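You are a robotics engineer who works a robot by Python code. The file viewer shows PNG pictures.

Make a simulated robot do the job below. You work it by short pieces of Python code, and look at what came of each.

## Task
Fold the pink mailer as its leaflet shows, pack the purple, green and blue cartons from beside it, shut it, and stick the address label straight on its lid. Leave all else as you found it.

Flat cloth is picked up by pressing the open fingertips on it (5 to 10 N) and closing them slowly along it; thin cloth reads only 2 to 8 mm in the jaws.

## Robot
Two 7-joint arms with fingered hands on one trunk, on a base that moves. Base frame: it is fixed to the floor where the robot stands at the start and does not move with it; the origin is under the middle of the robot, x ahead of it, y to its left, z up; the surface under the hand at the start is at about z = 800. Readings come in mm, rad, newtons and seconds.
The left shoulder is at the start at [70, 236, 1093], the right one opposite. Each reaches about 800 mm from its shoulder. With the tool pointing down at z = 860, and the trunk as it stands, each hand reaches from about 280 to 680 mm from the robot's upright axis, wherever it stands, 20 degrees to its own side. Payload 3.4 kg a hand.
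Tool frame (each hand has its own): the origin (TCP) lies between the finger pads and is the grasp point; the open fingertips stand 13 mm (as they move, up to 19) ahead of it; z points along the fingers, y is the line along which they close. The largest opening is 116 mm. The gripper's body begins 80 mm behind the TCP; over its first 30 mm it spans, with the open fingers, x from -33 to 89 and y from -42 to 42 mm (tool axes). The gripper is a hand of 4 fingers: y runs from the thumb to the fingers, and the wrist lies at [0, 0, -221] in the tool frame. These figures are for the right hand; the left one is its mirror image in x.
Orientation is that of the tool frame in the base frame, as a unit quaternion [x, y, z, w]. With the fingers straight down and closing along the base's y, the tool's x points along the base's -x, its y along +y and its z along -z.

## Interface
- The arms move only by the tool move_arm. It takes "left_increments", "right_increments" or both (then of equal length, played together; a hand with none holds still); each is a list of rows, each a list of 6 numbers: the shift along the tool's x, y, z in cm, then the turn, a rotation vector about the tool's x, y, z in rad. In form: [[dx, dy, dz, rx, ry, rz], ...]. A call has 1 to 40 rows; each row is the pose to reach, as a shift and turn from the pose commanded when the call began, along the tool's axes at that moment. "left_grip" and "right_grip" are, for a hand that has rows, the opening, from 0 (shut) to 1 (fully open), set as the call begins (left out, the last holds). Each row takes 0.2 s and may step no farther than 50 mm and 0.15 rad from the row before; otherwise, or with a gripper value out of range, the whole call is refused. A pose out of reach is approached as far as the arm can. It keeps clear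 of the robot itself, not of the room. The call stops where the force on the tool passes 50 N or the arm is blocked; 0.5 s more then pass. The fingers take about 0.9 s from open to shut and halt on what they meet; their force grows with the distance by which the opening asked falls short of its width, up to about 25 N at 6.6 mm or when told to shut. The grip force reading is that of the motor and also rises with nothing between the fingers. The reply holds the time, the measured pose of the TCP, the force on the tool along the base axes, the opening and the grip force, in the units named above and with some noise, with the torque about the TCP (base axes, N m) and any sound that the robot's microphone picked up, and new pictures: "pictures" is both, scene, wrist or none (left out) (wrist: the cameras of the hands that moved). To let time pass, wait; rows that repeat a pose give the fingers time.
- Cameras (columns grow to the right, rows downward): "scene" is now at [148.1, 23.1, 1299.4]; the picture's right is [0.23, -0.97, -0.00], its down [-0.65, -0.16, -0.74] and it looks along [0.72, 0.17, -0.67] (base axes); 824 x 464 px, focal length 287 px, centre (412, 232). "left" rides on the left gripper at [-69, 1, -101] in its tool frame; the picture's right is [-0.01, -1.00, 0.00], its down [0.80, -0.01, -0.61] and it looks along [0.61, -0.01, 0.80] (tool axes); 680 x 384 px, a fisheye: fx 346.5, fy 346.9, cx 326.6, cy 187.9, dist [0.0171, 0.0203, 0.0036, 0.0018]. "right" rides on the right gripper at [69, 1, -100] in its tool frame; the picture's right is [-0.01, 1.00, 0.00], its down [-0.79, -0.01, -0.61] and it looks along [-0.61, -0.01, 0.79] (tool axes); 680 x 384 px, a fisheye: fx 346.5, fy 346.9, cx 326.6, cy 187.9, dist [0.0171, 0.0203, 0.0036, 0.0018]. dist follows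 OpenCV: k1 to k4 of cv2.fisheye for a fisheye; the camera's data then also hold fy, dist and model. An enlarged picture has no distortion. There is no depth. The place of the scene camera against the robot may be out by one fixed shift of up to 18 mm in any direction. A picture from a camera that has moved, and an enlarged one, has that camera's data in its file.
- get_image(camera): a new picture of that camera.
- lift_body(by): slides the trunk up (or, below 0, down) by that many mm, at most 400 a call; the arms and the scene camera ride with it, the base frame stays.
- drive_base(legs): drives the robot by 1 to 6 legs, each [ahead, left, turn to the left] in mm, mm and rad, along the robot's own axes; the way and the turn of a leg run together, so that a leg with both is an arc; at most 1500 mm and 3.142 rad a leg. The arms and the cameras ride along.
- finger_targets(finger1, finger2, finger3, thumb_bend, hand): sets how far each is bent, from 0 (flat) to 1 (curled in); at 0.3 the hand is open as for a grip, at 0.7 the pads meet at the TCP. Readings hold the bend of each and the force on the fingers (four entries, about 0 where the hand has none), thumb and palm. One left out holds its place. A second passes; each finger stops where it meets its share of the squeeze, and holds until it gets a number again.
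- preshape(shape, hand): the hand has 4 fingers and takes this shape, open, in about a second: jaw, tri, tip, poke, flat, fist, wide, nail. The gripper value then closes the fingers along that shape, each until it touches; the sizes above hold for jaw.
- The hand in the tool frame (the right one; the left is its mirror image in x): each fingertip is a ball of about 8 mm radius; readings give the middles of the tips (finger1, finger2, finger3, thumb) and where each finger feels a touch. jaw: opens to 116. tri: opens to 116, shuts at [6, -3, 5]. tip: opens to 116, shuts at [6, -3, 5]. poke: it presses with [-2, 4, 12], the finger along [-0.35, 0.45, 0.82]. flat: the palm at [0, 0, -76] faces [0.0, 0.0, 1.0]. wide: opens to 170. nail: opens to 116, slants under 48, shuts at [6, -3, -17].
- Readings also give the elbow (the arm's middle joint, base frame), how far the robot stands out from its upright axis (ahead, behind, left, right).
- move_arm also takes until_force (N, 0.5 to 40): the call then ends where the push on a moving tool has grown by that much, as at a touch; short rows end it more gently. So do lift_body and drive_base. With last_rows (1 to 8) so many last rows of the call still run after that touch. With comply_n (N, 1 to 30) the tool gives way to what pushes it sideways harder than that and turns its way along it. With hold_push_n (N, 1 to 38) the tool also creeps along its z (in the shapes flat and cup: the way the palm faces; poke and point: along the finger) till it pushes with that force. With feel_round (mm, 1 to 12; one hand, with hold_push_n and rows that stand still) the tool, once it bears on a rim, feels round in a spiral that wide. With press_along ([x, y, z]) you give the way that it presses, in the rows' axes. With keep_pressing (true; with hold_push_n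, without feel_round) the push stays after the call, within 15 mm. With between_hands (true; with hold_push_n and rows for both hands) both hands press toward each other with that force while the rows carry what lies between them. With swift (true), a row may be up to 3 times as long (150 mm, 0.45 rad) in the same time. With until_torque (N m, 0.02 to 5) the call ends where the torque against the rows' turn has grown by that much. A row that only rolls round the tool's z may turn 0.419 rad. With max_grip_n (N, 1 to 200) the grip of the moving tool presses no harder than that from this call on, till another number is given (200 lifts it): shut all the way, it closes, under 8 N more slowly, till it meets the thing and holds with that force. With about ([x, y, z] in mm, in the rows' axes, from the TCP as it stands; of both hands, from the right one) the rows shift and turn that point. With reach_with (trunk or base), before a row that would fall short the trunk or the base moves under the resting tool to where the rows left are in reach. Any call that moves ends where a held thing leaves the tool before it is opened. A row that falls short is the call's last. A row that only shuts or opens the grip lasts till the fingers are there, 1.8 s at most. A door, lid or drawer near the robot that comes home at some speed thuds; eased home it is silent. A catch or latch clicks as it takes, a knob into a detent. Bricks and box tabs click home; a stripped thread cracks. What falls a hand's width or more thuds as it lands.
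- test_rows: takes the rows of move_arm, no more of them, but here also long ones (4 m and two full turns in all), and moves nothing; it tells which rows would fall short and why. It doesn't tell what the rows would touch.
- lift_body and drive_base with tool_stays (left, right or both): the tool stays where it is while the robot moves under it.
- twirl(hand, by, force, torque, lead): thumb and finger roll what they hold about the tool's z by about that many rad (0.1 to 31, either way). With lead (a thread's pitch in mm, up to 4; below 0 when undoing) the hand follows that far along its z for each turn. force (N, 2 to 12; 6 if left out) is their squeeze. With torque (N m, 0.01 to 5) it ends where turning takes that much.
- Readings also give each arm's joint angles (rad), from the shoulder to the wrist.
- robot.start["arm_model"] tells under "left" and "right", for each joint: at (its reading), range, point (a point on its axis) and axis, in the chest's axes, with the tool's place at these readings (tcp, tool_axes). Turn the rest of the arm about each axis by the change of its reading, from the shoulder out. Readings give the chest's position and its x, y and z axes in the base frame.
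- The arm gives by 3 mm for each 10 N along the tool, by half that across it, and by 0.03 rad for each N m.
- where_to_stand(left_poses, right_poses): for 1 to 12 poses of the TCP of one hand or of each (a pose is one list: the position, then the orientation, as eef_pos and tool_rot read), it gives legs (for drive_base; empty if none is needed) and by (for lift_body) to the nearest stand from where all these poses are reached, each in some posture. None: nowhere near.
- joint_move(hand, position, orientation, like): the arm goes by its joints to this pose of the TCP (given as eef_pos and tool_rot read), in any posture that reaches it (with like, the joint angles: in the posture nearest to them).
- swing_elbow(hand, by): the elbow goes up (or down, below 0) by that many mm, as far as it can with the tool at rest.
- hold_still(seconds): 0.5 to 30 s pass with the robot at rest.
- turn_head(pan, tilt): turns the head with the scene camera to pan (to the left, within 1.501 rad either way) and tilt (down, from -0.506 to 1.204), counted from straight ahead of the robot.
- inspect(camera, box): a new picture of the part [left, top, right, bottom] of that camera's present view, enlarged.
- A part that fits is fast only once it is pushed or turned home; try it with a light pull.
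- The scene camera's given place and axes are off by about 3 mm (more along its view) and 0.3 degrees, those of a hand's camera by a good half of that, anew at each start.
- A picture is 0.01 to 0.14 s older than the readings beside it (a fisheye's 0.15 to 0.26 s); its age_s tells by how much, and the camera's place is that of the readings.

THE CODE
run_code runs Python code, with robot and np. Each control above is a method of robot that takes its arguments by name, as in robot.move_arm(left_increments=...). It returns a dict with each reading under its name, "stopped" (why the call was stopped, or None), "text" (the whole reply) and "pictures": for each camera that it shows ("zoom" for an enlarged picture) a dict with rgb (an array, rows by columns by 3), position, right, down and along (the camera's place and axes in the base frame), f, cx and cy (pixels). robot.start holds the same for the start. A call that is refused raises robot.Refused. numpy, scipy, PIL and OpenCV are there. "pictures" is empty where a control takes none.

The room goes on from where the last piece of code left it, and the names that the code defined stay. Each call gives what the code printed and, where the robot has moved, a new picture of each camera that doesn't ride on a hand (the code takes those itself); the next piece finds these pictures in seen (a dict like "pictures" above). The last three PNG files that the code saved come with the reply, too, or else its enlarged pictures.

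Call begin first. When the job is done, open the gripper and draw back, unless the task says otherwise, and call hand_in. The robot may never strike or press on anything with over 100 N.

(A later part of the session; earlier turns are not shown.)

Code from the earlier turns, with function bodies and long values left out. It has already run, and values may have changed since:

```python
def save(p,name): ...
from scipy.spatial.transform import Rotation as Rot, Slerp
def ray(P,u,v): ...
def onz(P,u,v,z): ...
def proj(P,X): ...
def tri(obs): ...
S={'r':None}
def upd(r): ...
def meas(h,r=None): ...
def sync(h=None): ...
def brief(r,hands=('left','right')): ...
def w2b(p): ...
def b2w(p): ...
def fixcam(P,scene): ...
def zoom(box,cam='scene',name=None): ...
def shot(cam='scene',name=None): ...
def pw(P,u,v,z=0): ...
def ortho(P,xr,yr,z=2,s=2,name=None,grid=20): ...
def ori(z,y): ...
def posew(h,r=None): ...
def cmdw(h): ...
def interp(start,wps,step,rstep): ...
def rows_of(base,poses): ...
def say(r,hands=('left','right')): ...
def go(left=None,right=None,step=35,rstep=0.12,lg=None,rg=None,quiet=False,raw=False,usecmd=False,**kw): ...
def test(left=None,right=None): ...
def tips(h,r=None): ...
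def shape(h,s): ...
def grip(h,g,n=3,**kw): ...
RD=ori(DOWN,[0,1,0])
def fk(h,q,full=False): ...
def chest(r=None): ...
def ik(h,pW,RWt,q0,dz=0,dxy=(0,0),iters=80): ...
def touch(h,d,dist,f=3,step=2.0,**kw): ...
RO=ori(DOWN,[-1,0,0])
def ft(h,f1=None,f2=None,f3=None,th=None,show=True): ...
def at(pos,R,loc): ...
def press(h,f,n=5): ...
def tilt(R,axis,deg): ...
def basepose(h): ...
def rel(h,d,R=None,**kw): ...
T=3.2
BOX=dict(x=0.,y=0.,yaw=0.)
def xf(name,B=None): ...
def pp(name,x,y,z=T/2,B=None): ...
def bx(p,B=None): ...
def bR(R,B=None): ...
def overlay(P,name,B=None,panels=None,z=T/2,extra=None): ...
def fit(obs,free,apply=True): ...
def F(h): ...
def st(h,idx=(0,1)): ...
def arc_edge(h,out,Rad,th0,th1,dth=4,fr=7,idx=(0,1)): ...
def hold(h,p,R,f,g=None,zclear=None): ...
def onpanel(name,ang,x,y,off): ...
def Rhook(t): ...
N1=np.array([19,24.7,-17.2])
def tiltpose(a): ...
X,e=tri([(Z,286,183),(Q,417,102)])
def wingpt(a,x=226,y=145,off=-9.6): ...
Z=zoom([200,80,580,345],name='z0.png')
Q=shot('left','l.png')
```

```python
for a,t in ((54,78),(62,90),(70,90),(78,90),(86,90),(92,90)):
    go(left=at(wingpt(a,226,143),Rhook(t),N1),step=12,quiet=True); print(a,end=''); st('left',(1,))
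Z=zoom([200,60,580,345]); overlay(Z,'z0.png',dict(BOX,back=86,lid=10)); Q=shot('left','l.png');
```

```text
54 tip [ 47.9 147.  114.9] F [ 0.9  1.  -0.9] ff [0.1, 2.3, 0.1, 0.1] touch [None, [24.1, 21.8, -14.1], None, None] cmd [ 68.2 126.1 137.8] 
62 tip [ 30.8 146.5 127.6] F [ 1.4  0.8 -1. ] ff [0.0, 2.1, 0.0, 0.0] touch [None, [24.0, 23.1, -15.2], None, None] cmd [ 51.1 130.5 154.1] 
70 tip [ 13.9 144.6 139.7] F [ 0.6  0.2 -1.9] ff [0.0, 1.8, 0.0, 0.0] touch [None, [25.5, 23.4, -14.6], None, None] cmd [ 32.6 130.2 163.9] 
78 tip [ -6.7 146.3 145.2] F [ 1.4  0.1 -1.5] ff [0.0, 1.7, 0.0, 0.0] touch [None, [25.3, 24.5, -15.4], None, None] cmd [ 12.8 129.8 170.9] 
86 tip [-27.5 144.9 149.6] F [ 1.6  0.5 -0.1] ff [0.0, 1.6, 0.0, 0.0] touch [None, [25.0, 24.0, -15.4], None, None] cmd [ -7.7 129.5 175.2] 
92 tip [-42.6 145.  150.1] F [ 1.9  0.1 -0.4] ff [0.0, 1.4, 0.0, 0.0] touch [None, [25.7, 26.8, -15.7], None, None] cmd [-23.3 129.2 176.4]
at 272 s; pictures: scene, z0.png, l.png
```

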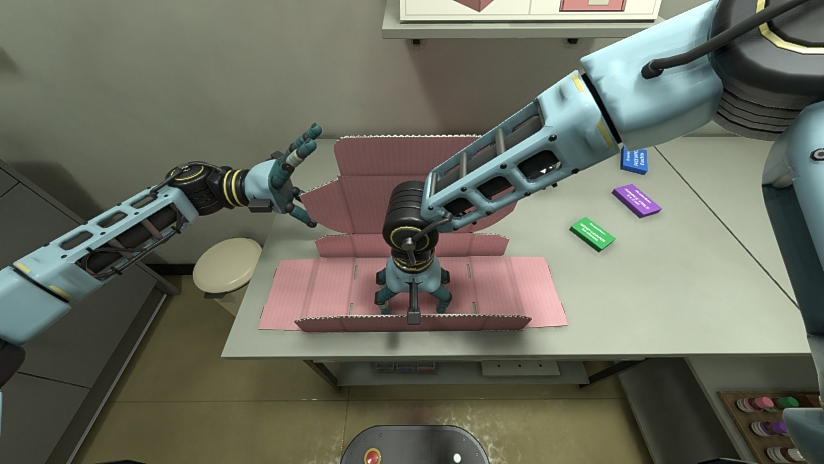

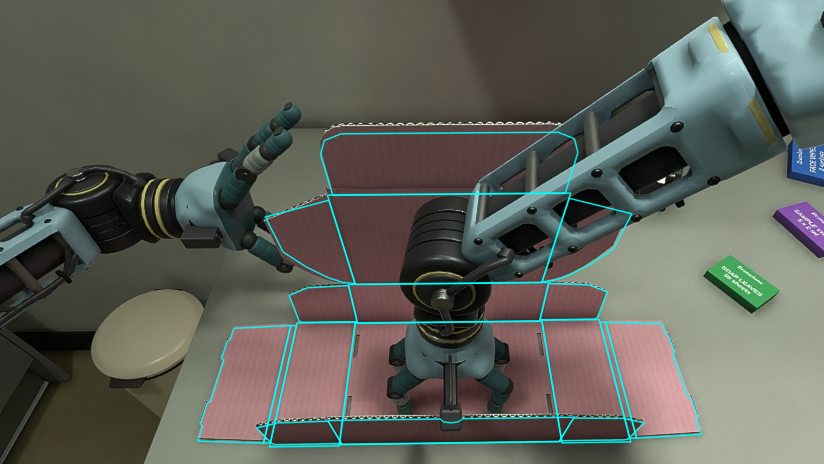

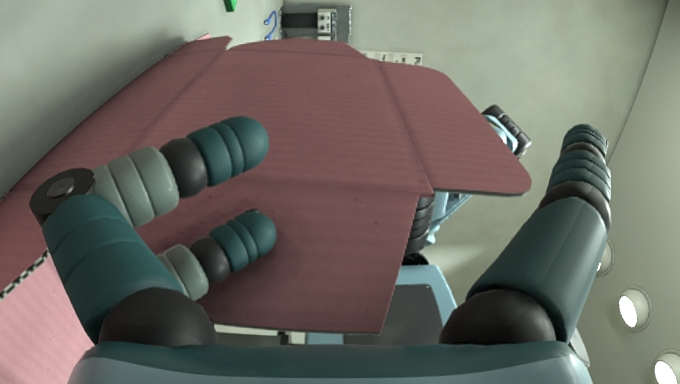

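```python
go(left=[at(wingpt(a,226,143),Rhook(90),N1) for a in (84,76,68,60,54)],step=15,quiet=True); st('left',(1,))
sync('right')
hold('right',bx([0,-233,15]),bR(RO),30,g=0.8,zclear=125)
for a in (64,74,84,94,104,112,120,127):
    go(left=at(wingpt(a,226,143),Rhook(90),N1),step=12,quiet=True); print(a,end=''); st('left',(1,))
Z=zoom([200,120,580,400]); overlay(Z,'z0.png',dict(BOX,back=122,lid=7)); Q=shot('left'); overlay(Q,'l.png',dict(BOX,back=122,lid=7))
```

```text
tip [ 48.4 148.9 116.7] F [0.3 0.1 0.3] ff [0.1, 0.1, 0.1, 0.0] touch None cmd [ 68.2 130.8 141.9] 
t=282.4 stopped=stopped in row 6 (right hand): the force on the tool changed by as much as was asked; the commanded pose now lies on the row's line, as far along as the tool got
 right p=[-117.4 -232.8   17.9] z=[-0.  0. -1.] y=[-1.   -0.02  0.  ] F=[-0.2 -0.3  4.2] w=80.1 ff=[2.7, 0.4, 1.1, 0.0, 0.0, 0.0]
  right_touch: [[18.5, 48.5, 14.6], [-16.7, 45.0, 14.0], [-17.4, -45.0, 13.7], -] | right joints allow a turn about the tool's z of: [1.92, -4.014] | stopped in row 6 (right hand): the force on the tool changed by as much as was asked; the commanded pose now lies on the row's line, as far along as the tool got
t=283.4 stopped=stopped in row 3 (right hand): the held thing left the tool; the commanded pose is now the measured one
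 right p=[-115.4 -232.7   16.1] z=[-0.  0. -1.] y=[-1.   -0.02  0.  ] F=[-0.2  0.4 -0.4] w=94.0 ff=[0.0, 0.0, 0.0, 0.0, 0.0, 0.0]
  left_mean force: [0.46, 0.08, -0.06] | right_mean force: [1.01, -1.4, 12.11] | right joints allow a turn about the tool's z of: [1.92, -4.014] | stopped in row 3 (right hand): the held thing left the tool; the commanded pose is now the measured one
64 tip [ 27.4 147.1 130.8] F [-0.1 -0.4  0.5] ff [0.0, 0.2, 0.1, 0.0] touch None cmd [ 46.6 130.4 156.8] 
74 tip [  3.4 147.1 142.5] F [ 0.3 -0.3  0.4] ff [0.0, 0.2, 0.1, 0.1] touch None cmd [ 22.8 130.  167.7] 
84 tip [-23.5 146.7 149.1] F [ 0.5 -0.5 -0.3] ff [0.1, 0.3, 0.0, 0.0] touch None cmd [ -2.5 129.6 174.4] 
94 tip [-47.  145.2 151.5] F [-0.2 -0.5  0.1] ff [0.0, 0.3, 0.1, 0.1] touch None cmd [-28.6 129.1 176.5] 
104 tip [-73.8 146.1 149.1] F [ 0.3  1.  -0.2] ff [0.0, 0.2, 0.1, 0.1] touch None cmd [-54.7 128.7 174.1] 
112 tip [-93.  144.4 143.8] F [ 0.2  0.5 -0.1] ff [0.1, 0.2, 0.1, 0.1] touch None cmd [-75.  128.3 168.9] 
120 tip [-113.1  143.4  135.6] F [ 1.2 -0.2  0.2] ff [0.0, 0.2, 0.0, 0.0] touch None cmd [-94.3 128.  160.9] 
127 tip [-130.3  144.3  127. ] F [ 0.  -0.9 -0.8] ff [0.1, 0.2, 0.1, 0.1] touch None cmd [-110.2  127.7  151.8]
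at 292 s; pictures: scene, z0.png, l.png
```

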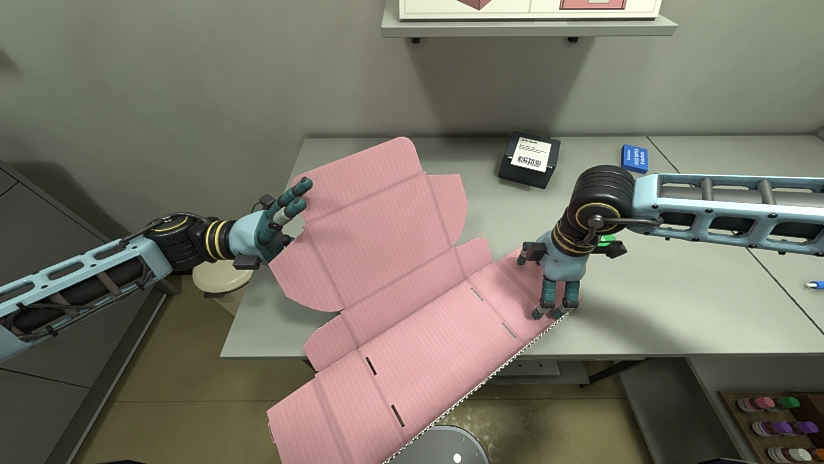

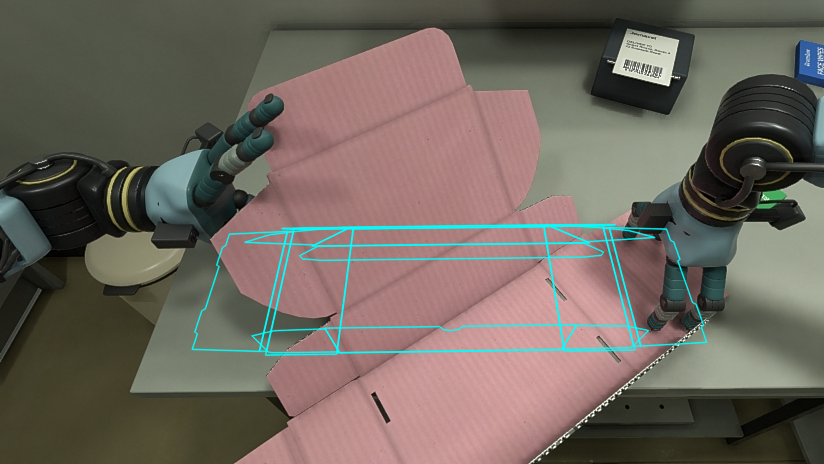

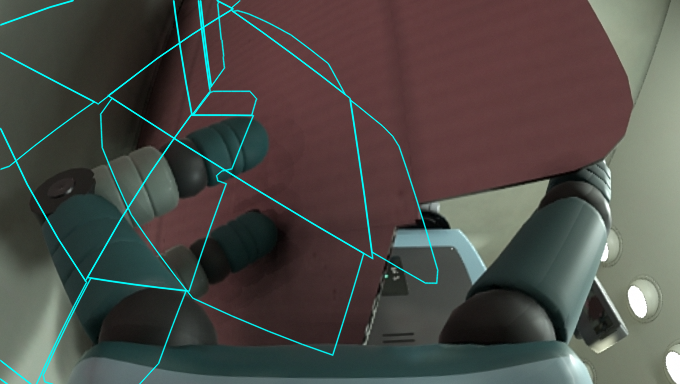

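```python
say(S['r']); print(tips('right')); print(tips('left'))
Z=zoom([250,120,630,464],name='z0.png'); Q=shot('right','r.png')
Z2=zoom([440,220,620,360],name='z1.png')
```

```text
t=292.2 stopped=None
 left p=[-110.8  127.8  152.3] z=[ 0.02 -1.    0.  ] y=[-0. -0. -1.] F=[ 0.  -0.9 -0.8] w=101.8 ff=[0.1, 0.2, 0.1, 0.1, 0.1, 0.0]
 right p=[-115.2 -232.1   17. ] z=[ 0.  0. -1.] y=[-1.   -0.02 -0.  ] F=[-0.2 -0.3 -0.4] w=92.6 ff=[0.0, 0.0, 0.1, 0.0, 0.0, 0.1]
  left joints allow a turn about the tool's z of: [1.745, -5.061]
[[-170.4 -251.5   12.3]
 [-169.4 -214.1   12.4]
 [ -61.  -212.6   11.5]
 [ -60.2 -249.9   12.4]]
[[ -91.1  145.7  127.1]
 [-130.3  144.3  127. ]
 [-130.1  139.2  244.9]
 [ -91.8  139.2  244.3]]
at 292 s; pictures: z0.png, r.png, z1.png
```

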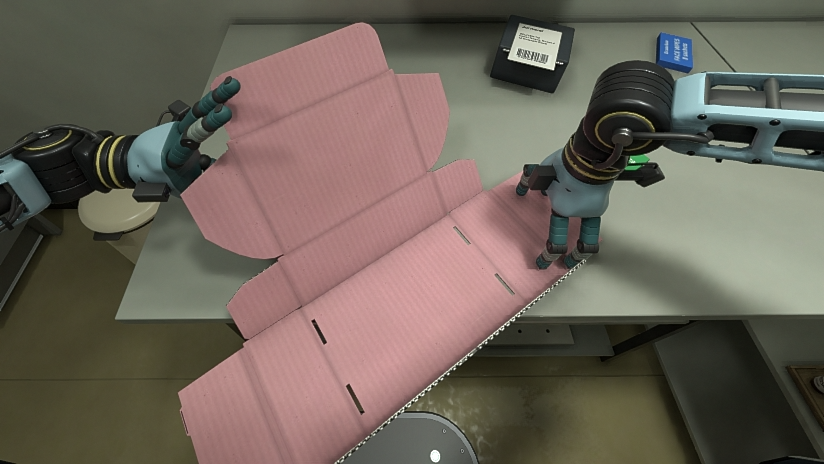

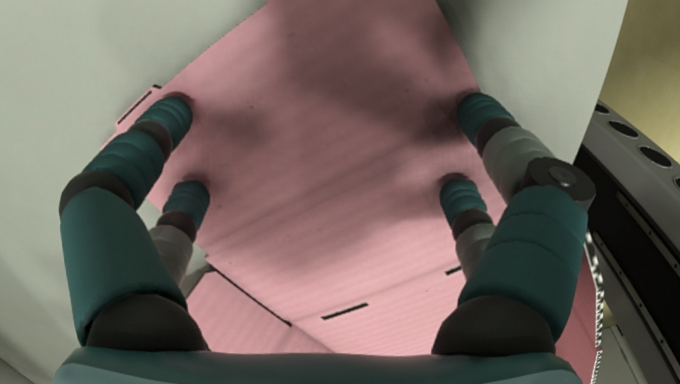

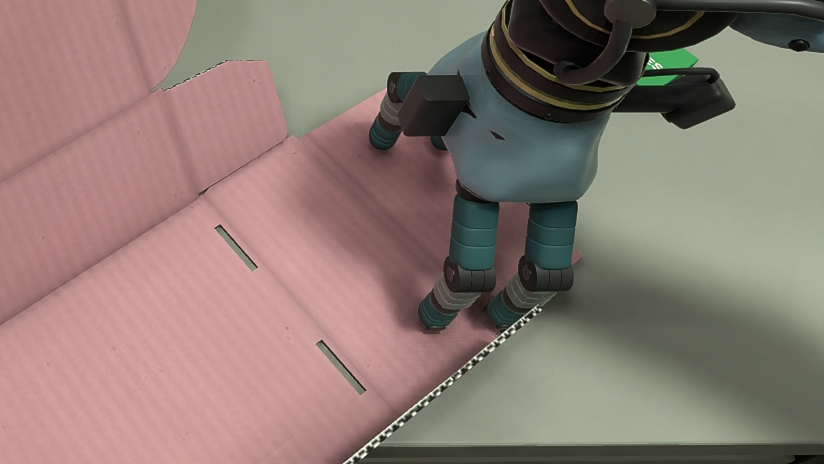

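```python
sync('right')
r=go(right=(cmdw('right')[0]+[0,0,-6],None),step=1,until_force=5,usecmd=True)
BOX.update(x=-240,y=-20,yaw=33,back=50,lid=0)
fit([(Z,'base',(55.5,-111.1,T),(454,227)),(Z,'base',(24.5,-111.1,T),(468,243)),(Z,'base',(-24.5,-111.1,T),(497,274)),(Z,'base',(-55.5,-111.1,T),(513,293)),
(Z,'base',(55.5,111.1,T),(314,320)),(Z,'base',(24.5,111.1,T),(325,344)),(Z,'base',(-24.5,111.1,T),(348,385)),(Z,'base',(-55.5,111.1,T),(362,413)),
(Z,'wingR',(268,-170,T),(440,74)),(Z,'lid',(296.6,-106.7,T),(392,69)),(Z,'earBR',(131,-186.4,T),(475,160))],['x','y','yaw','back','lid'])
overlay(Z,'o.png')
```

```text
t=293.8 stopped=stopped in row 5 (right hand): the force on the tool changed by as much as was asked; the commanded pose now lies on the row's line, as far along as the tool got
 right p=[-115.4 -232.5   15.4] z=[-0.  0. -1.] y=[-1.   -0.02  0.  ] F=[-0.2 -0.4  2.5] w=93.2 ff=[0.9, 0.7, 0.2, 0.0, 0.4, 0.0]
  left_touch: [-, [22.7, 24.4, -7.5], -, -] | right_touch: [[17.2, 57.5, 12.1], [-18.3, 55.7, 12.2], [-19.1, -54.2, 11.4], [18.5, -55.0, 12.4]] | right joints allow a turn about the tool's z of: [1.92, -4.014] | stopped in row 5 (right hand): the force on the tool changed by as much as was asked; the commanded pose now lies on the row's line, as far along as the tool got
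{'x': -223.0, 'y': -47.8, 'yaw': 34.0, 'back': 54.9, 'lid': -2.8} res mm [-0.1 -0.2  1.5  1.5 -2.9 -0.7 -0.3  1.  -1.2  0.2  1.1 -0.5 -0.2 -0.8  1.6 -0.3 -1.1 -0.6  1.3  1.7  0.3 -0.4]
at 294 s; pictures: scene, o.png
```

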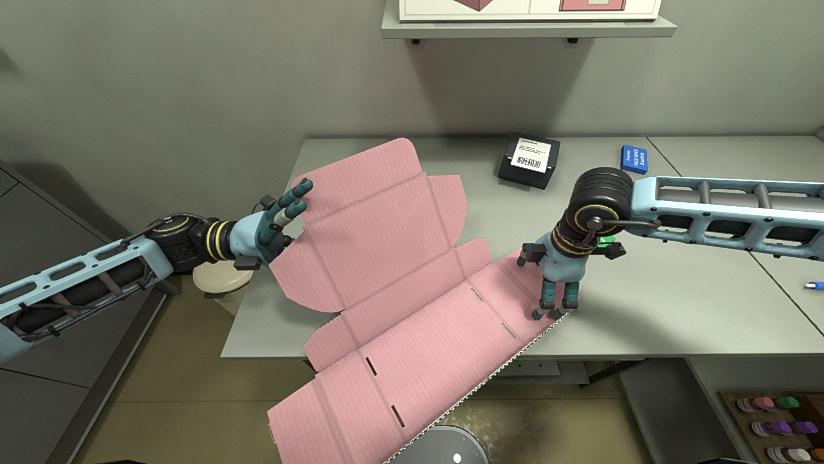

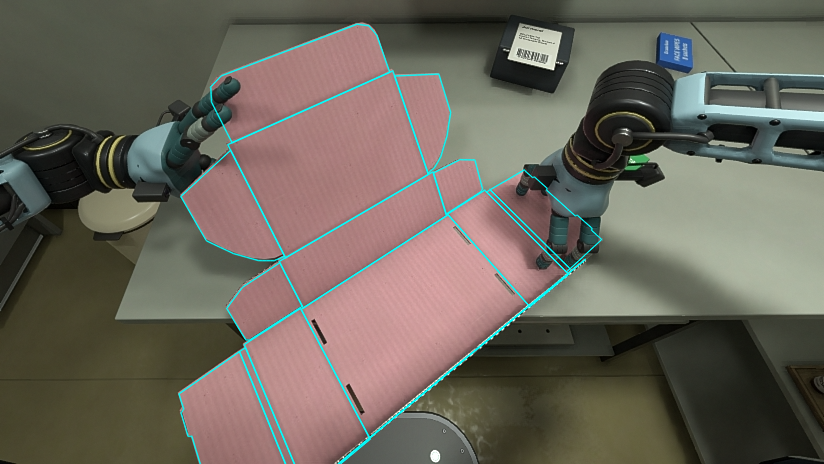

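```python
rel('right',[0,0,-2.5],step=1)
eY=bR(Rot.identity()).apply([0,1,0])
rel('left',eY*70+[10,0,0],step=10)
shape('left','jaw'); grip('left',0.5,n=5)
Z=zoom([250,120,630,464]); overlay(Z,'o.png')
def wingframe(B=None):
    R,t=xf('wingL',B); return ori(R@np.array([0,-1.,0]),R@np.array([0,0,-1.]))
test(left=[(pp('wingL',238,215),wingframe()),(pp('wingL',238,150),wingframe())])
```

```text
t=294.4 stopped=None
 right p=[-115.3 -232.4   15.2] z=[-0.  0. -1.] y=[-1.   -0.02  0.  ] F=[ 1.  -0.6  5.8] w=93.0 ff=[2.7, 1.9, 0.5, 0.1, 0.8, 0.0]
  left_touch: [-, [22.9, 24.4, -7.8], -, -] | right_touch: [[16.9, 58.8, 12.6], [-18.2, 58.0, 11.6], [-18.8, -55.4, 11.8], [19.7, -56.7, 11.9]] | right joints allow a turn about the tool's z of: [1.92, -4.014]
t=296.3 stopped=None
 left p=[-141.2  186.2  151.9] z=[ 0.02 -1.    0.  ] y=[-0. -0. -1.] F=[ 0.8  0.7 -0.7] w=101.8 ff=[0.0, 0.1, 0.1, 0.0, 0.0, 0.0]
  right_touch: [[17.0, 58.1, 11.4], [-18.6, 59.7, 11.9], [-18.3, -54.6, 11.8], [19.6, -58.6, 11.9]] | left joints allow a turn about the tool's z of: [0.873, -4.887]
every row is in reach
left fingertips at the last pose, as now bent (base frame): [[427.0, 298.0, 924.0], [413.0, 280.0, 893.0], [376.0, 234.0, 939.0], [390.0, 253.0, 969.0]]
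at 299 s; pictures: scene, o.png
```

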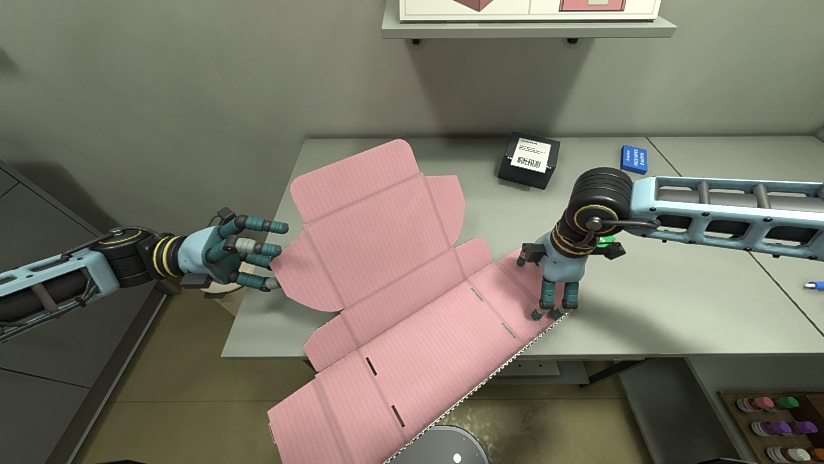

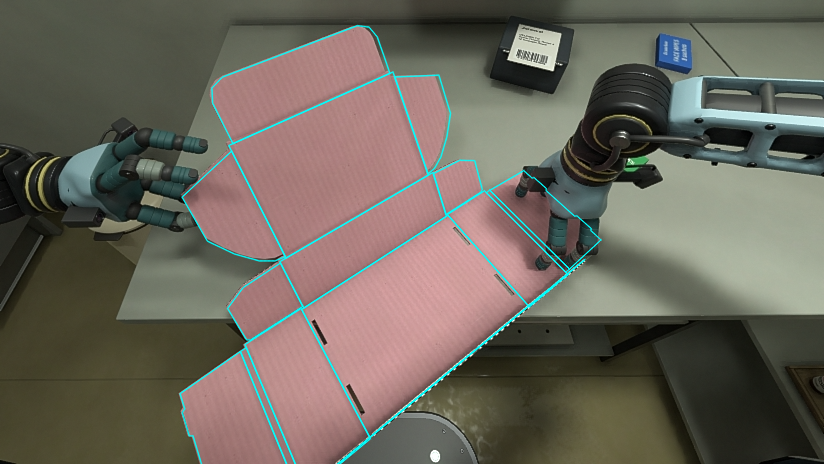

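```python
BOX.update(back=54.3,lid=-2.8)
go(left=[(cmdw('left')[0]+eY*30,None),(pp('wingL',238,225),wingframe())],quiet=True)
go(left=(pp('wingL',238,152),wingframe()),step=15)
Q=shot('left'); overlay(Q,'l0.png')
r=grip('left',0.0,n=6,max_grip_n=15); say(r,['left'])
Q=shot('left'); overlay(Q,'l.png')
```

```text
t=303.4 stopped=None
 left p=[-163.9  177.8  131.2] z=[ 0.56 -0.83 -0.  ] y=[ 0.65  0.44 -0.62] F=[-0.3  0.6  0.4] w=58.0 ff=[0.1, 0.1, 0.1, 0.0, 0.0, 0.0]
  right_touch: [[18.5, 55.8, 11.4], [-18.3, 58.8, 11.4], -, [18.0, -58.9, 12.0]] | left joints allow a turn about the tool's z of: [0.0, -6.283]
t=307.0 stopped=None
 left p=[-163.5  177.6  131. ] z=[ 0.56 -0.83 -0.  ] y=[ 0.65  0.44 -0.62] F=[-0.6 -1.8  0.4] w=1.2 ff=[13.7, 12.3, 12.9, 0.0, 13.1, 0.0]
  left_mean force: [0.24, -0.16, -0.15] | left_touch: [[-18.8, 2.4, 3.7], [19.3, 3.2, 3.4], [19.0, 0.4, 4.2], [-19.3, -1.2, 2.9]] | right_mean force: [0.29, -0.02, 6.77] | right_touch: [[16.7, 59.0, 11.7], [-18.1, 56.7, 12.2], -, [19.3, -58.4, 11.9]] | left joints allow a turn about the tool's z of: [0.0, -6.283]
at 307 s; pictures: scene, l0.png, l.png
```

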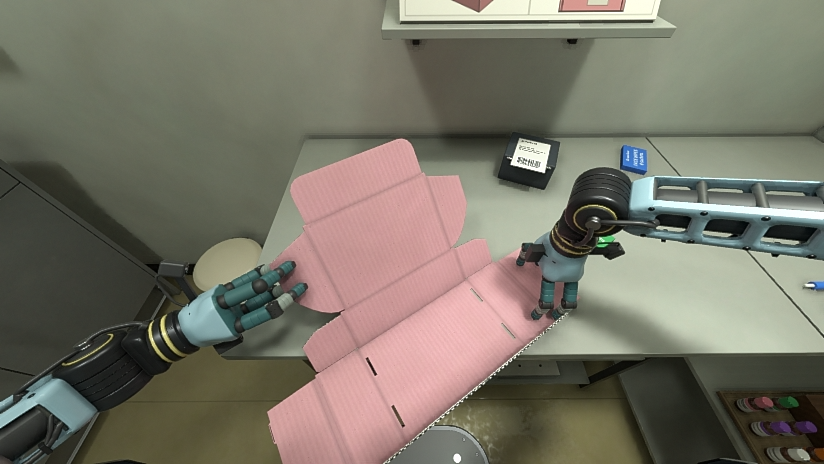

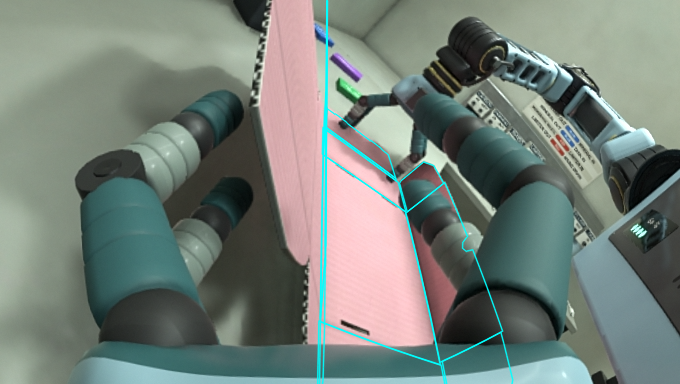

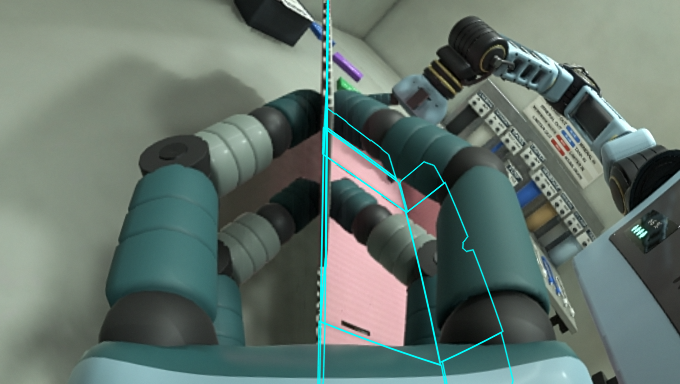

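```python
rel('right',[0,0,6],step=3,quiet=True)
go(right=[(cmdw('right')[0]+[12,5,40],None),(cmdw('right')[0]+[12,5,130],None)],step=15,quiet=True)
go(right=([-150,-330,170],RO),quiet=True)
B0=dict(BOX); p0,R0=cmdw('left')
def carry(B0,p0,R0,B1):
    Q=Rot.from_euler('z',B1['yaw']-B0['yaw'],degrees=True)
    return (np.array([B1['x'],B1['y'],0])+Q.apply(p0-np.array([B0['x'],B0['y'],0])),Q*R0)
ws=[carry(B0,p0,R0,dict(x=x,y=y,yaw=w)) for x,y,w in ((-195,-45,30),(-160,-35,21),(-125,-22,12),(-95,-8,4),(-80,0,0))]
test(left=ws)
go(left=ws,step=10,rstep=0.04)
BOX.update(x=-80,y=0,yaw=0)
Z=zoom([230,100,610,380],name='z0.png'); overlay(Z,'o.png')
```

```text
left hand would fall short: row 1, 2, 3, 4, 5 (row 1: joint 3, 7 at its end (1 is at the shoulder); short by 44.0 mm and 0.07 rad; another posture of the arm reaches the last pose; with reach_with the robot looks for a place from which the rows are in reach)
left fingertips at the last pose, as now bent (base frame): [[668.0, 329.0, 940.0], [646.0, 322.0, 910.0], [635.0, 319.0, 919.0], [658.0, 327.0, 949.0]]
!! off target left [-258.5   24.1    0.5]
t=312.3 stopped=None
 left p=[-164.4  176.1  131. ] z=[ 0.56 -0.83 -0.  ] y=[ 0.65  0.44 -0.62] F=[-0.6 -0.4  0.7] w=2.5 ff=[14.4, 12.2, 13.5, 0.0, 13.0, 0.0]
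  left_touch: [[-17.7, 2.2, 4.1], [19.5, 2.7, 3.6], [17.6, -0.1, 4.2], [-19.0, -0.9, 3.2]] | left hand out of reach, approached as far as the arm can: row 1 (row 1: joint 3, 7 at its end (1 is at the shoulder); short by 9.0 mm and 0.017 rad) | left joints allow a turn about the tool's z of: [0.0, -6.283]
at 312 s; pictures: scene, z0.png, o.png
```

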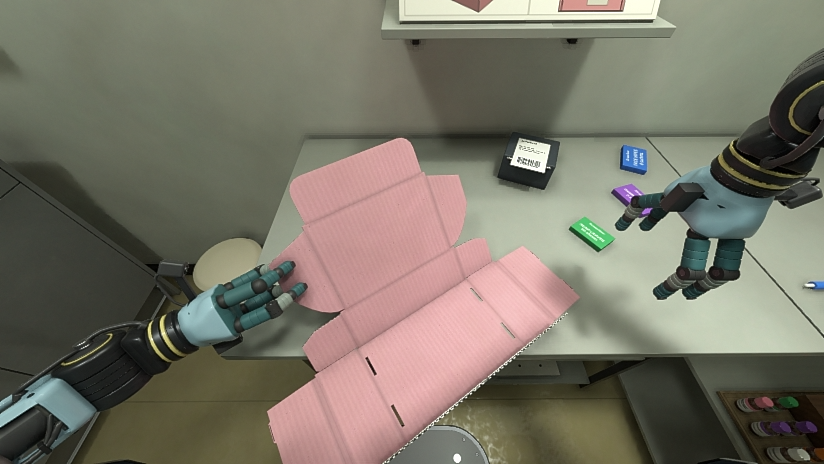

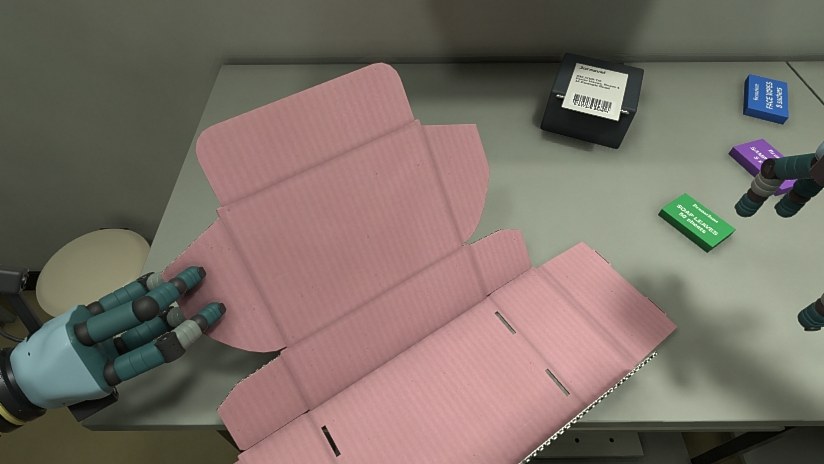

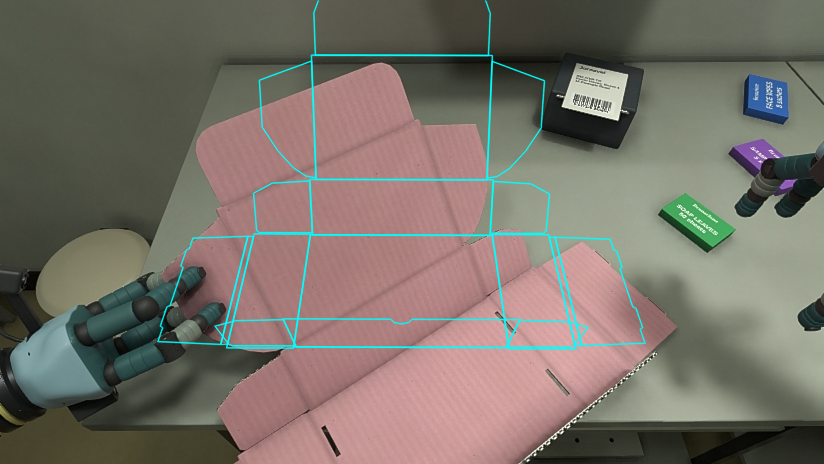

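```python
BOX.update(x=B0['x'],y=B0['y'],yaw=B0['yaw'])
q0=S['r']['left_joint angles']; print(q0,b2w(S['r']['left_elbow']))
def follow(h,wps,dz=0,dxy=(0,0),q=None,show=True):
    q=np.array(S['r'][h+'_joint angles'] if q is None else q); worst=0
    pts=interp(posew(h),wps,20,0.08)
    for i,(p,R) in enumerate([posew(h)]+pts):
        q,e=ik(h,p,R,q,dz,dxy); worst=max(worst,e)
    if show: print(dz,dxy,'worst %.3f'%worst,np.array2string(q,precision=2))
    return worst,q
for dz in (-200,-100,0,100,200):
    q,e=ik('left',*posew('left'),q0,dz); print(dz,'%.3f'%e,np.array2string(q,precision=2)); follow('left',ws,dz)
```

```text
[1.908, 2.135, -2.564, 2.419, -0.194, 0.576, -3.026] [-552.5  472.1  240. ]
-200 0.101 [ 2.04  2.08 -1.79  2.51 -0.41  0.65 -1.95]
-200 (0, 0) worst 0.101 [ 1.92  0.61 -2.31  0.85  0.59  1.49 -2.65]
-100 0.072 [ 2.04  2.21 -2.27  2.51 -0.45  0.63 -2.42]
-100 (0, 0) worst 0.072 [ 1.73  0.58 -2.33  0.81  0.61  1.52 -2.83]
0 0.008 [ 1.92  2.13 -2.57  2.42 -0.21  0.56 -3.  ]
0 (0, 0) worst 0.110 [ 1.15  0.46 -1.11  0.45 -0.41  1.62 -2.7 ]
100 0.223 [ 1.84  2.08 -2.57  2.31 -0.26  0.61 -3.  ]
100 (0, 0) worst 0.304 [ 0.98  0.37 -0.89  0.35 -0.64  1.65 -2.84]
200 0.452 [ 1.76  1.97 -2.57  2.23 -0.26  0.57 -3.  ]
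200 (0, 0) worst 0.499 [ 0.72  0.23 -0.02  0.43 -1.47  1.67 -2.88]
at 312 s; pictures: none, as the robot has not moved
```

```python
for dz,dxy in ((-40,(0,0)),(-60,(-30,0)),(-100,(-40,0)),(-150,(-40,0)),(-100,(0,-60)),(0,(-60,0))):
    q,e=ik('left',*posew('left'),q0,dz,dxy); print(dz,dxy,'%.3f'%e,np.array2string(q,precision=2))
    for k in (1,3,5): follow('left',ws[:k],dz,dxy)
```

```text
-40 (0, 0) 0.000 [ 1.82  2.14 -2.36  2.51 -0.19  0.54 -2.9 ]
-40 (0, 0) worst 0.000 [ 2.03  1.91 -2.49  2.34 -0.07  0.54 -2.91]
-40 (0, 0) worst 0.038 [ 1.14  1.16 -1.43  1.57  0.01  0.97 -2.78]
-40 (0, 0) worst 0.038 [ 1.29  0.59 -1.47  0.66 -0.09  1.51 -2.69]
-60 (-30, 0) 0.000 [ 1.9   2.03 -2.32  2.47 -0.15  0.48 -2.81]
-60 (-30, 0) worst 0.000 [ 2.12  1.8  -2.49  2.29  0.03  0.51 -2.89]
-60 (-30, 0) worst 0.001 [ 0.81  0.97 -0.84  1.44 -0.41  1.05 -2.46]
-60 (-30, 0) worst 0.031 [ 1.35  0.27 -0.95  0.08 -0.61  1.78 -2.64]
-100 (-40, 0) 0.000 [ 1.85  2.   -2.12  2.5  -0.14  0.44 -2.65]
-100 (-40, 0) worst 0.000 [ 2.    1.77 -2.24  2.3   0.01  0.49 -2.74]
-100 (-40, 0) worst 0.000 [ 1.88  0.98 -2.26  1.43  0.47  1.07 -2.92]
-100 (-40, 0) worst 0.038 [ 1.45  0.25 -2.18  0.03  0.61  1.79 -2.61]
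-150 (-40, 0) 0.018 [ 1.85  1.99 -1.91  2.51 -0.23  0.46 -2.36]
-150 (-40, 0) worst 0.018 [ 1.95  1.78 -2.01  2.34 -0.11  0.48 -2.46]
-150 (-40, 0) worst 0.018 [ 1.86  1.05 -2.06  1.46  0.3   1.02 -2.71]
-150 (-40, 0) worst 0.029 [ 1.55  0.29 -2.01  0.1   0.43  1.76 -2.53]
-100 (0, -60) 0.000 [ 1.7   2.26 -1.96  2.46 -0.16  0.76 -2.63]
-100 (0, -60) worst 0.000 [ 1.79  2.01 -2.01  2.29 -0.1   0.74 -2.64]
-100 (0, -60) worst 0.000 [ 1.81  1.23 -2.11  1.51  0.25  1.14 -2.8 ]
-100 (0, -60) worst 0.000 [ 1.56  0.61 -2.04  0.53  0.38  1.69 -2.71]
0 (-60, 0) 0.063 [ 2.04  1.9  -2.57  2.31 -0.02  0.49 -3.  ]
0 (-60, 0) worst 0.118 [ 2.11  1.68 -2.57  2.16  0.14  0.54 -3.  ]
0 (-60, 0) worst 0.140 [ 0.92  0.84 -1.07  1.14 -0.3   1.14 -2.66]
0 (-60, 0) worst 0.159 [ 1.26  0.27 -1.08  0.11 -0.49  1.72 -2.72]
at 312 s; pictures: none, as the robot has not moved
```

```python
r=grip('left',0.5,n=5); sync('left')
go(left=(pp('wingL',238,200),wingframe()*Rot.from_euler('z',-0.15)),step=12)
print(S['r']['left_joint angles'])
WF=wingframe()*Rot.from_euler('z',np.pi)
half=wingframe()*Rot.from_euler('z',-np.pi/2)
pg=pp('wingL',238,152)
ws=[carry(B0,pg,WF,dict(x=x,y=y,yaw=w)) for x,y,w in ((-195,-45,30),(-160,-35,21),(-125,-22,12),(-105,-8,4),(-95,0,0))]
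test(left=[(pp('wingL',238,200),half),(pp('wingL',238,200),WF),(pg,WF)]+ws)
```

```text
t=315.9 stopped=None
 left p=[-189.7  217.6  130.5] z=[ 0.56 -0.83 -0.01] y=[ 0.56  0.39 -0.73] F=[-0.3 -0.  -0.1] w=57.4 ff=[0.0, 0.0, 0.0, 0.1, 0.0, 0.0]
  left joints allow a turn about the tool's z of: [0.524, -6.283]
[1.717, 2.244, -2.381, 2.384, -0.18, 0.763, -2.88]
every row is in reach
left fingertips at the last pose, as now bent (base frame): [[598.0, 306.0, 939.0], [620.0, 314.0, 969.0], [676.0, 331.0, 923.0], [653.0, 323.0, 893.0]]
at 316 s; pictures: scene
```

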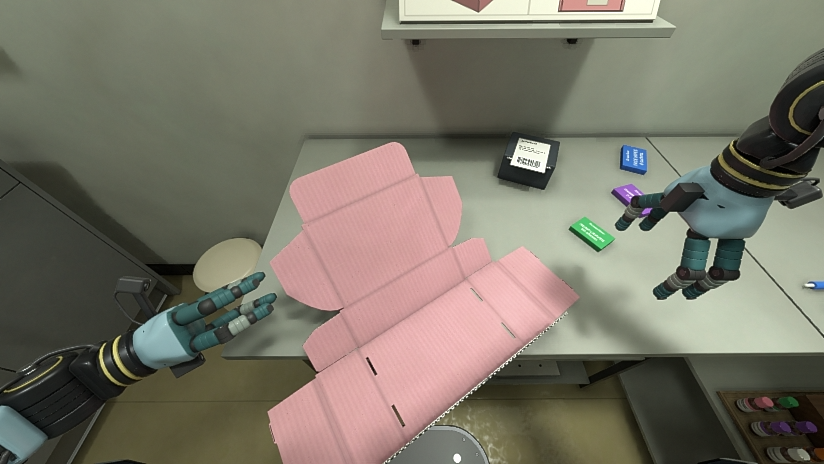

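```python
go(left=[(pp('wingL',238,205),half),(pp('wingL',238,205),WF)],rstep=0.14,quiet=True)
upd(robot.hold_still(seconds=0.5))
Z=zoom([250,120,630,464],name='z0.png'); Q=shot('left','l0.png'); overlay(Q,'l.png')
```

```text
at 322 s; pictures: scene, z0.png, l0.png, l.png
```

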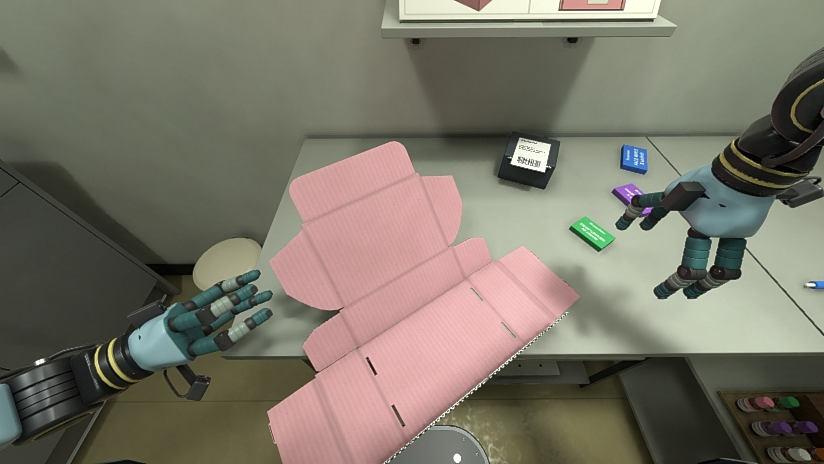

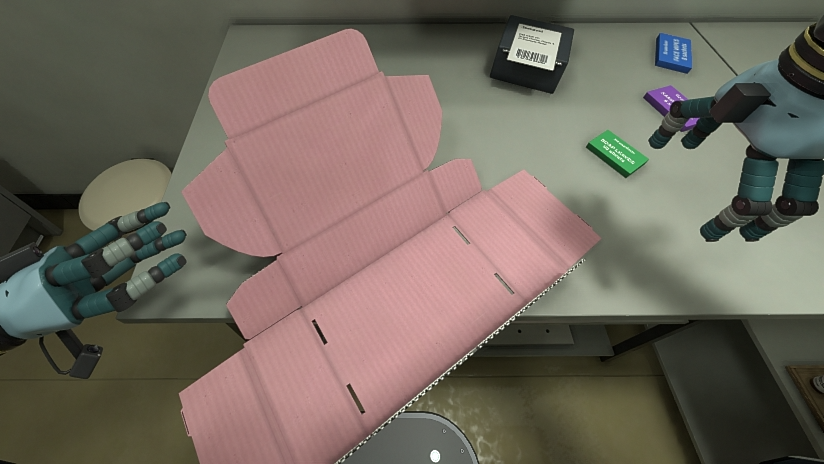

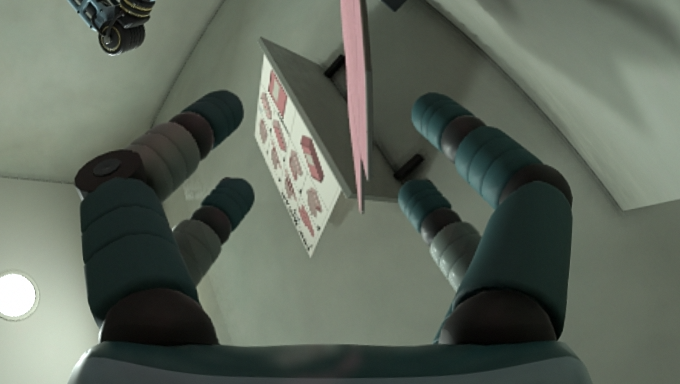

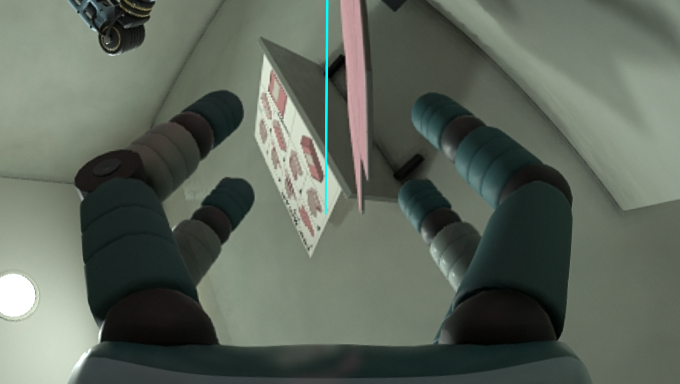

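```python
BOX.update(back=48,lid=-2.8); B0=dict(BOX)
WF=wingframe()*Rot.from_euler('z',np.pi); pg=pp('wingL',238,152)
go(left=[(pp('wingL',238,200),WF),(pg,WF)],step=15,quiet=True)
Q=shot('left'); overlay(Q,'l.png')
r=grip('left',0.0,n=6,max_grip_n=15); say(r,['left'])
ws=[carry(B0,pg,WF,dict(x=x,y=y,yaw=w)) for x,y,w in ((-195,-45,30),(-160,-35,21),(-125,-22,12),(-105,-8,4),(-95,0,0))]
t=test(left=ws)
if 'every row' in t['text'] and min(r['left_finger forces'][:3])>5:
    go(left=ws,step=10,rstep=0.04)
    BOX.update(x=-95,y=0,yaw=0)
Z=zoom([230,100,610,380],name='z0.png'); overlay(Z,'o.png')
```

```text
t=327.0 stopped=None
 left p=[-154.1  183.3  119.1] z=[ 0.56 -0.83 -0.  ] y=[-0.59 -0.4   0.71] F=[-0.3 -0.2  0.1] w=0.0 ff=[13.9, 12.1, 11.5, 0.1, 14.6, 0.1]
  left_mean force: [0.06, 0.0, -0.05] | left_touch: [[-18.2, 3.0, 4.2], [20.0, 3.2, 3.6], [17.5, 0.4, 3.7], [-19.4, -0.1, 4.2]] | right_mean force: [0.01, -0.07, -0.03] | left joints allow a turn about the tool's z of: [2.967, -3.665]
every row is in reach
left fingertips at the last pose, as now bent (base frame): [[632.0, 318.0, 911.0], [656.0, 326.0, 939.0], [666.0, 330.0, 929.0], [640.0, 321.0, 902.0]]
t=332.9 stopped=None
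 left p=[ 93.1 151.  119.3] z=[-0. -1. -0.] y=[-0.71 -0.    0.71] F=[ 0.9 -0.3 -0.1] w=0.3 ff=[14.4, 12.8, 12.0, 0.0, 15.5, 0.0]
  left_touch: [[-18.1, 3.0, 4.3], [19.1, 3.1, 3.7], [19.5, -0.3, 5.1], [-18.9, 0.3, 4.2]] | left joints allow a turn about the tool's z of: [3.491, -2.618]
at 333 s; pictures: scene, l.png, z0.png, o.png
```

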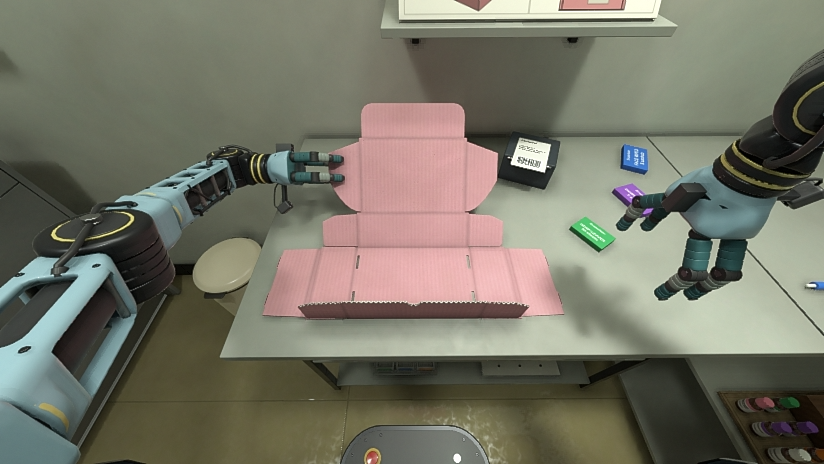

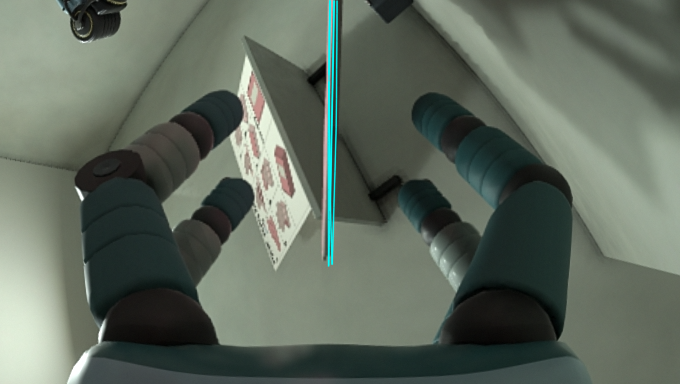

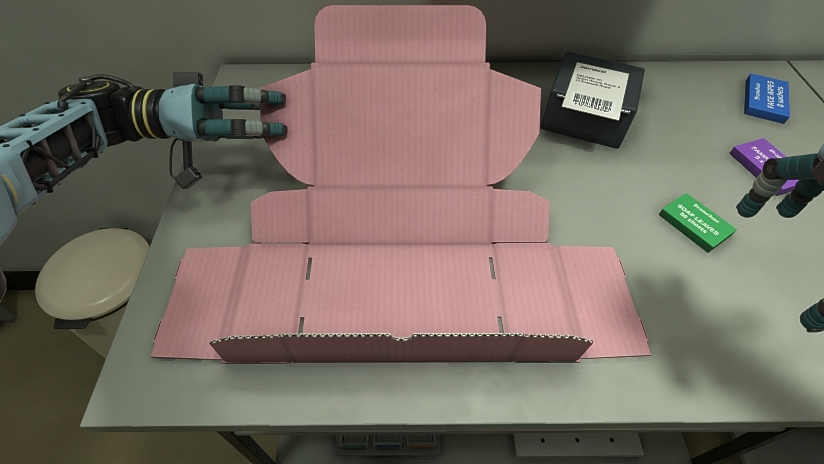

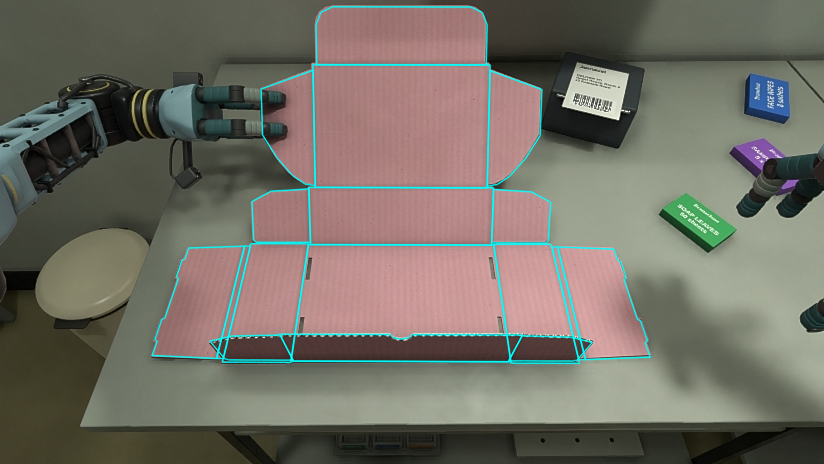

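```python
fit([(Z,'innerL',(-70.5,267.8,T),(152,355)),(Z,'innerR',(-70.5,-267.8,T),(650,354)),(Z,'innerR',(70.5,-267.8,T),(612,248)),(Z,'innerL',(70.5,267.8,T),(187,248))],['x','y','yaw'])
def press(h,f,n=5):
    for i in range(3):
        r=upd(robot.move_arm(**{h+'_increments':[[0]*6]*n},hold_push_n=f,keep_pressing=True)); sync(h)
        if not r['stopped'] and r.get(h+'_still pressing with'): 
            print(h,'pressing',F(h),posew(h)[0],r[h+'_finger forces'][:4]); return r
        print('press retry',r['stopped'])
    raise RuntimeError('not pressing')
def hold(h,p,R,f,g=None,zclear=None):
    p=np.array(p,float); sync(h)
    a={('lg' if h=='left' else 'rg'):g}
    pc=cmdw(h)[0]; zc=zclear or max(pc[2],p[2]+40)
    if pc[2]<zc-1: go(**{h:([pc[0],pc[1],zc],None)},quiet=True)
    go(**{h:([p[0],p[1],zc],R)},quiet=True,**a)
    if g is not None: grip(h,g,n=2)
    go(**{h:(p+[0,0,10],R)},quiet=True,step=25)
    r=go(**{h:(p-[0,0,8],R)},step=1.5,until_force=3,quiet=True)
    return press(h,f)
def held(h):
    if not S['r'].get(h+'_still pressing with') or np.linalg.norm(F(h))<4: raise RuntimeError('hold lost '+h)
hold('right',bx([0,-233,15]),bR(RO),30,g=0.8,zclear=125)
grip('left',0.08,n=4); sync('left')
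def wingpose(a,l=0):
    B=dict(BOX,back=a,lid=l); return (pp('wingL',238,152,T/2,B),wingframe(B)*Rot.from_euler('z',np.pi))
for a in (58,70,82,94,106,116,124,130):
    held('right')
    go(left=wingpose(a,4),step=12,quiet=True); print(a,end=''); st('left',(0,1,2,3))
Z=zoom([200,120,580,400]); overlay(Z,'z0.png',dict(BOX,back=128,lid=5)); Q=shot('left'); overlay(Q,'l.png',dict(BOX,back=128,lid=5))
```

```text
{'x': -94.7, 'y': 0.2, 'yaw': 0.3} res mm [-1.2  0.6 -0.1  0.7  1.3 -1.7  0.1 -0.7]
t=339.5 stopped=stopped in row 11 (right hand): the force on the tool changed by as much as was asked; the commanded pose now lies on the row's line, as far along as the tool got
 right p=[ -94.5 -232.6   15.7] z=[-0. -0. -1.] y=[-1.   -0.01  0.  ] F=[0.1 0.5 1.4] w=91.7 ff=[0.2, 0.4, 0.0, 0.0, 0.4, 0.0]
  left_touch: [[-19.0, 2.2, 3.7], [18.3, 3.0, 2.8], [18.7, 0.0, 3.9], [-18.5, 0.1, 3.8]] | right_touch: [-, [-19.0, 54.3, 11.4], -, [18.9, -53.9, 11.9]] | right joints allow a turn about the tool's z of: [1.92, -4.014] | stopped in row 11 (right hand): the force on the tool changed by as much as was asked; the commanded pose now lies on the row's line, as far along as the tool got
right pressing [-0.9 -3.  31.2] [ -94.2 -232.4   15.3] [6.7, 10.7, 6.8, 0.0]
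58 tip [ 61.4 148.1 143.1] F [-0.3 -0.  -0.4] ff [0.0, 0.1, 0.5, 0.0] touch [None, None, [19.4, -5.7, 6.1], None] cmd [ 61. 153. 142.] 
70 tip [ 31.2 147.4 155.8] F [1.3 0.7 1.1] ff [0.0, 0.0, 0.8, 0.0] touch [None, None, [20.0, -6.5, 5.0], None] cmd [ 30.1 152.9 155.7] 
82 tip [ -2.9 146.8 162.1] F [ 1.  -0.5 -0.7] ff [0.0, 0.0, 0.9, 0.0] touch [None, None, [19.2, -6.7, 4.7], None] cmd [ -3.1 152.7 162.6] 
94 tip [-35.3 145.6 162.9] F [ 0.6 -0.2 -0.6] ff [0.0, 0.0, 1.0, 0.0] touch [None, None, [19.2, -6.0, 5.2], None] cmd [-36.9 152.5 162.5] 
106 tip [-70.2 148.5 156.8] F [ 1.  -0.4  0.7] ff [0.0, 0.1, 1.0, 0.0] touch [None, None, [18.7, -6.1, 5.0], None] cmd [-69.9 152.3 155.3] 
116 tip [-95.7 148.4 145.6] F [ 0.9 -0.2  0.2] ff [0.0, 0.0, 1.1, 0.0] touch [None, None, [19.3, -4.8, 5.5], None] cmd [-95.9 152.2 144.2] 
124 tip [-115.2  148.   133.1] F [ 0.1 -1.1  1. ] ff [0.0, 0.1, 1.1, 0.0] touch [None, None, [19.2, -6.0, 4.5], None] cmd [-115.   152.1  132.2] 
130 tip [-128.1  146.8  120.2] F [0.4 0.3 1.4] ff [0.0, 0.1, 1.3, 0.1] touch [None, None, [18.8, -5.9, 5.0], None] cmd [-128.1  152.   121.5]
at 352 s; pictures: scene, z0.png, l.png
```

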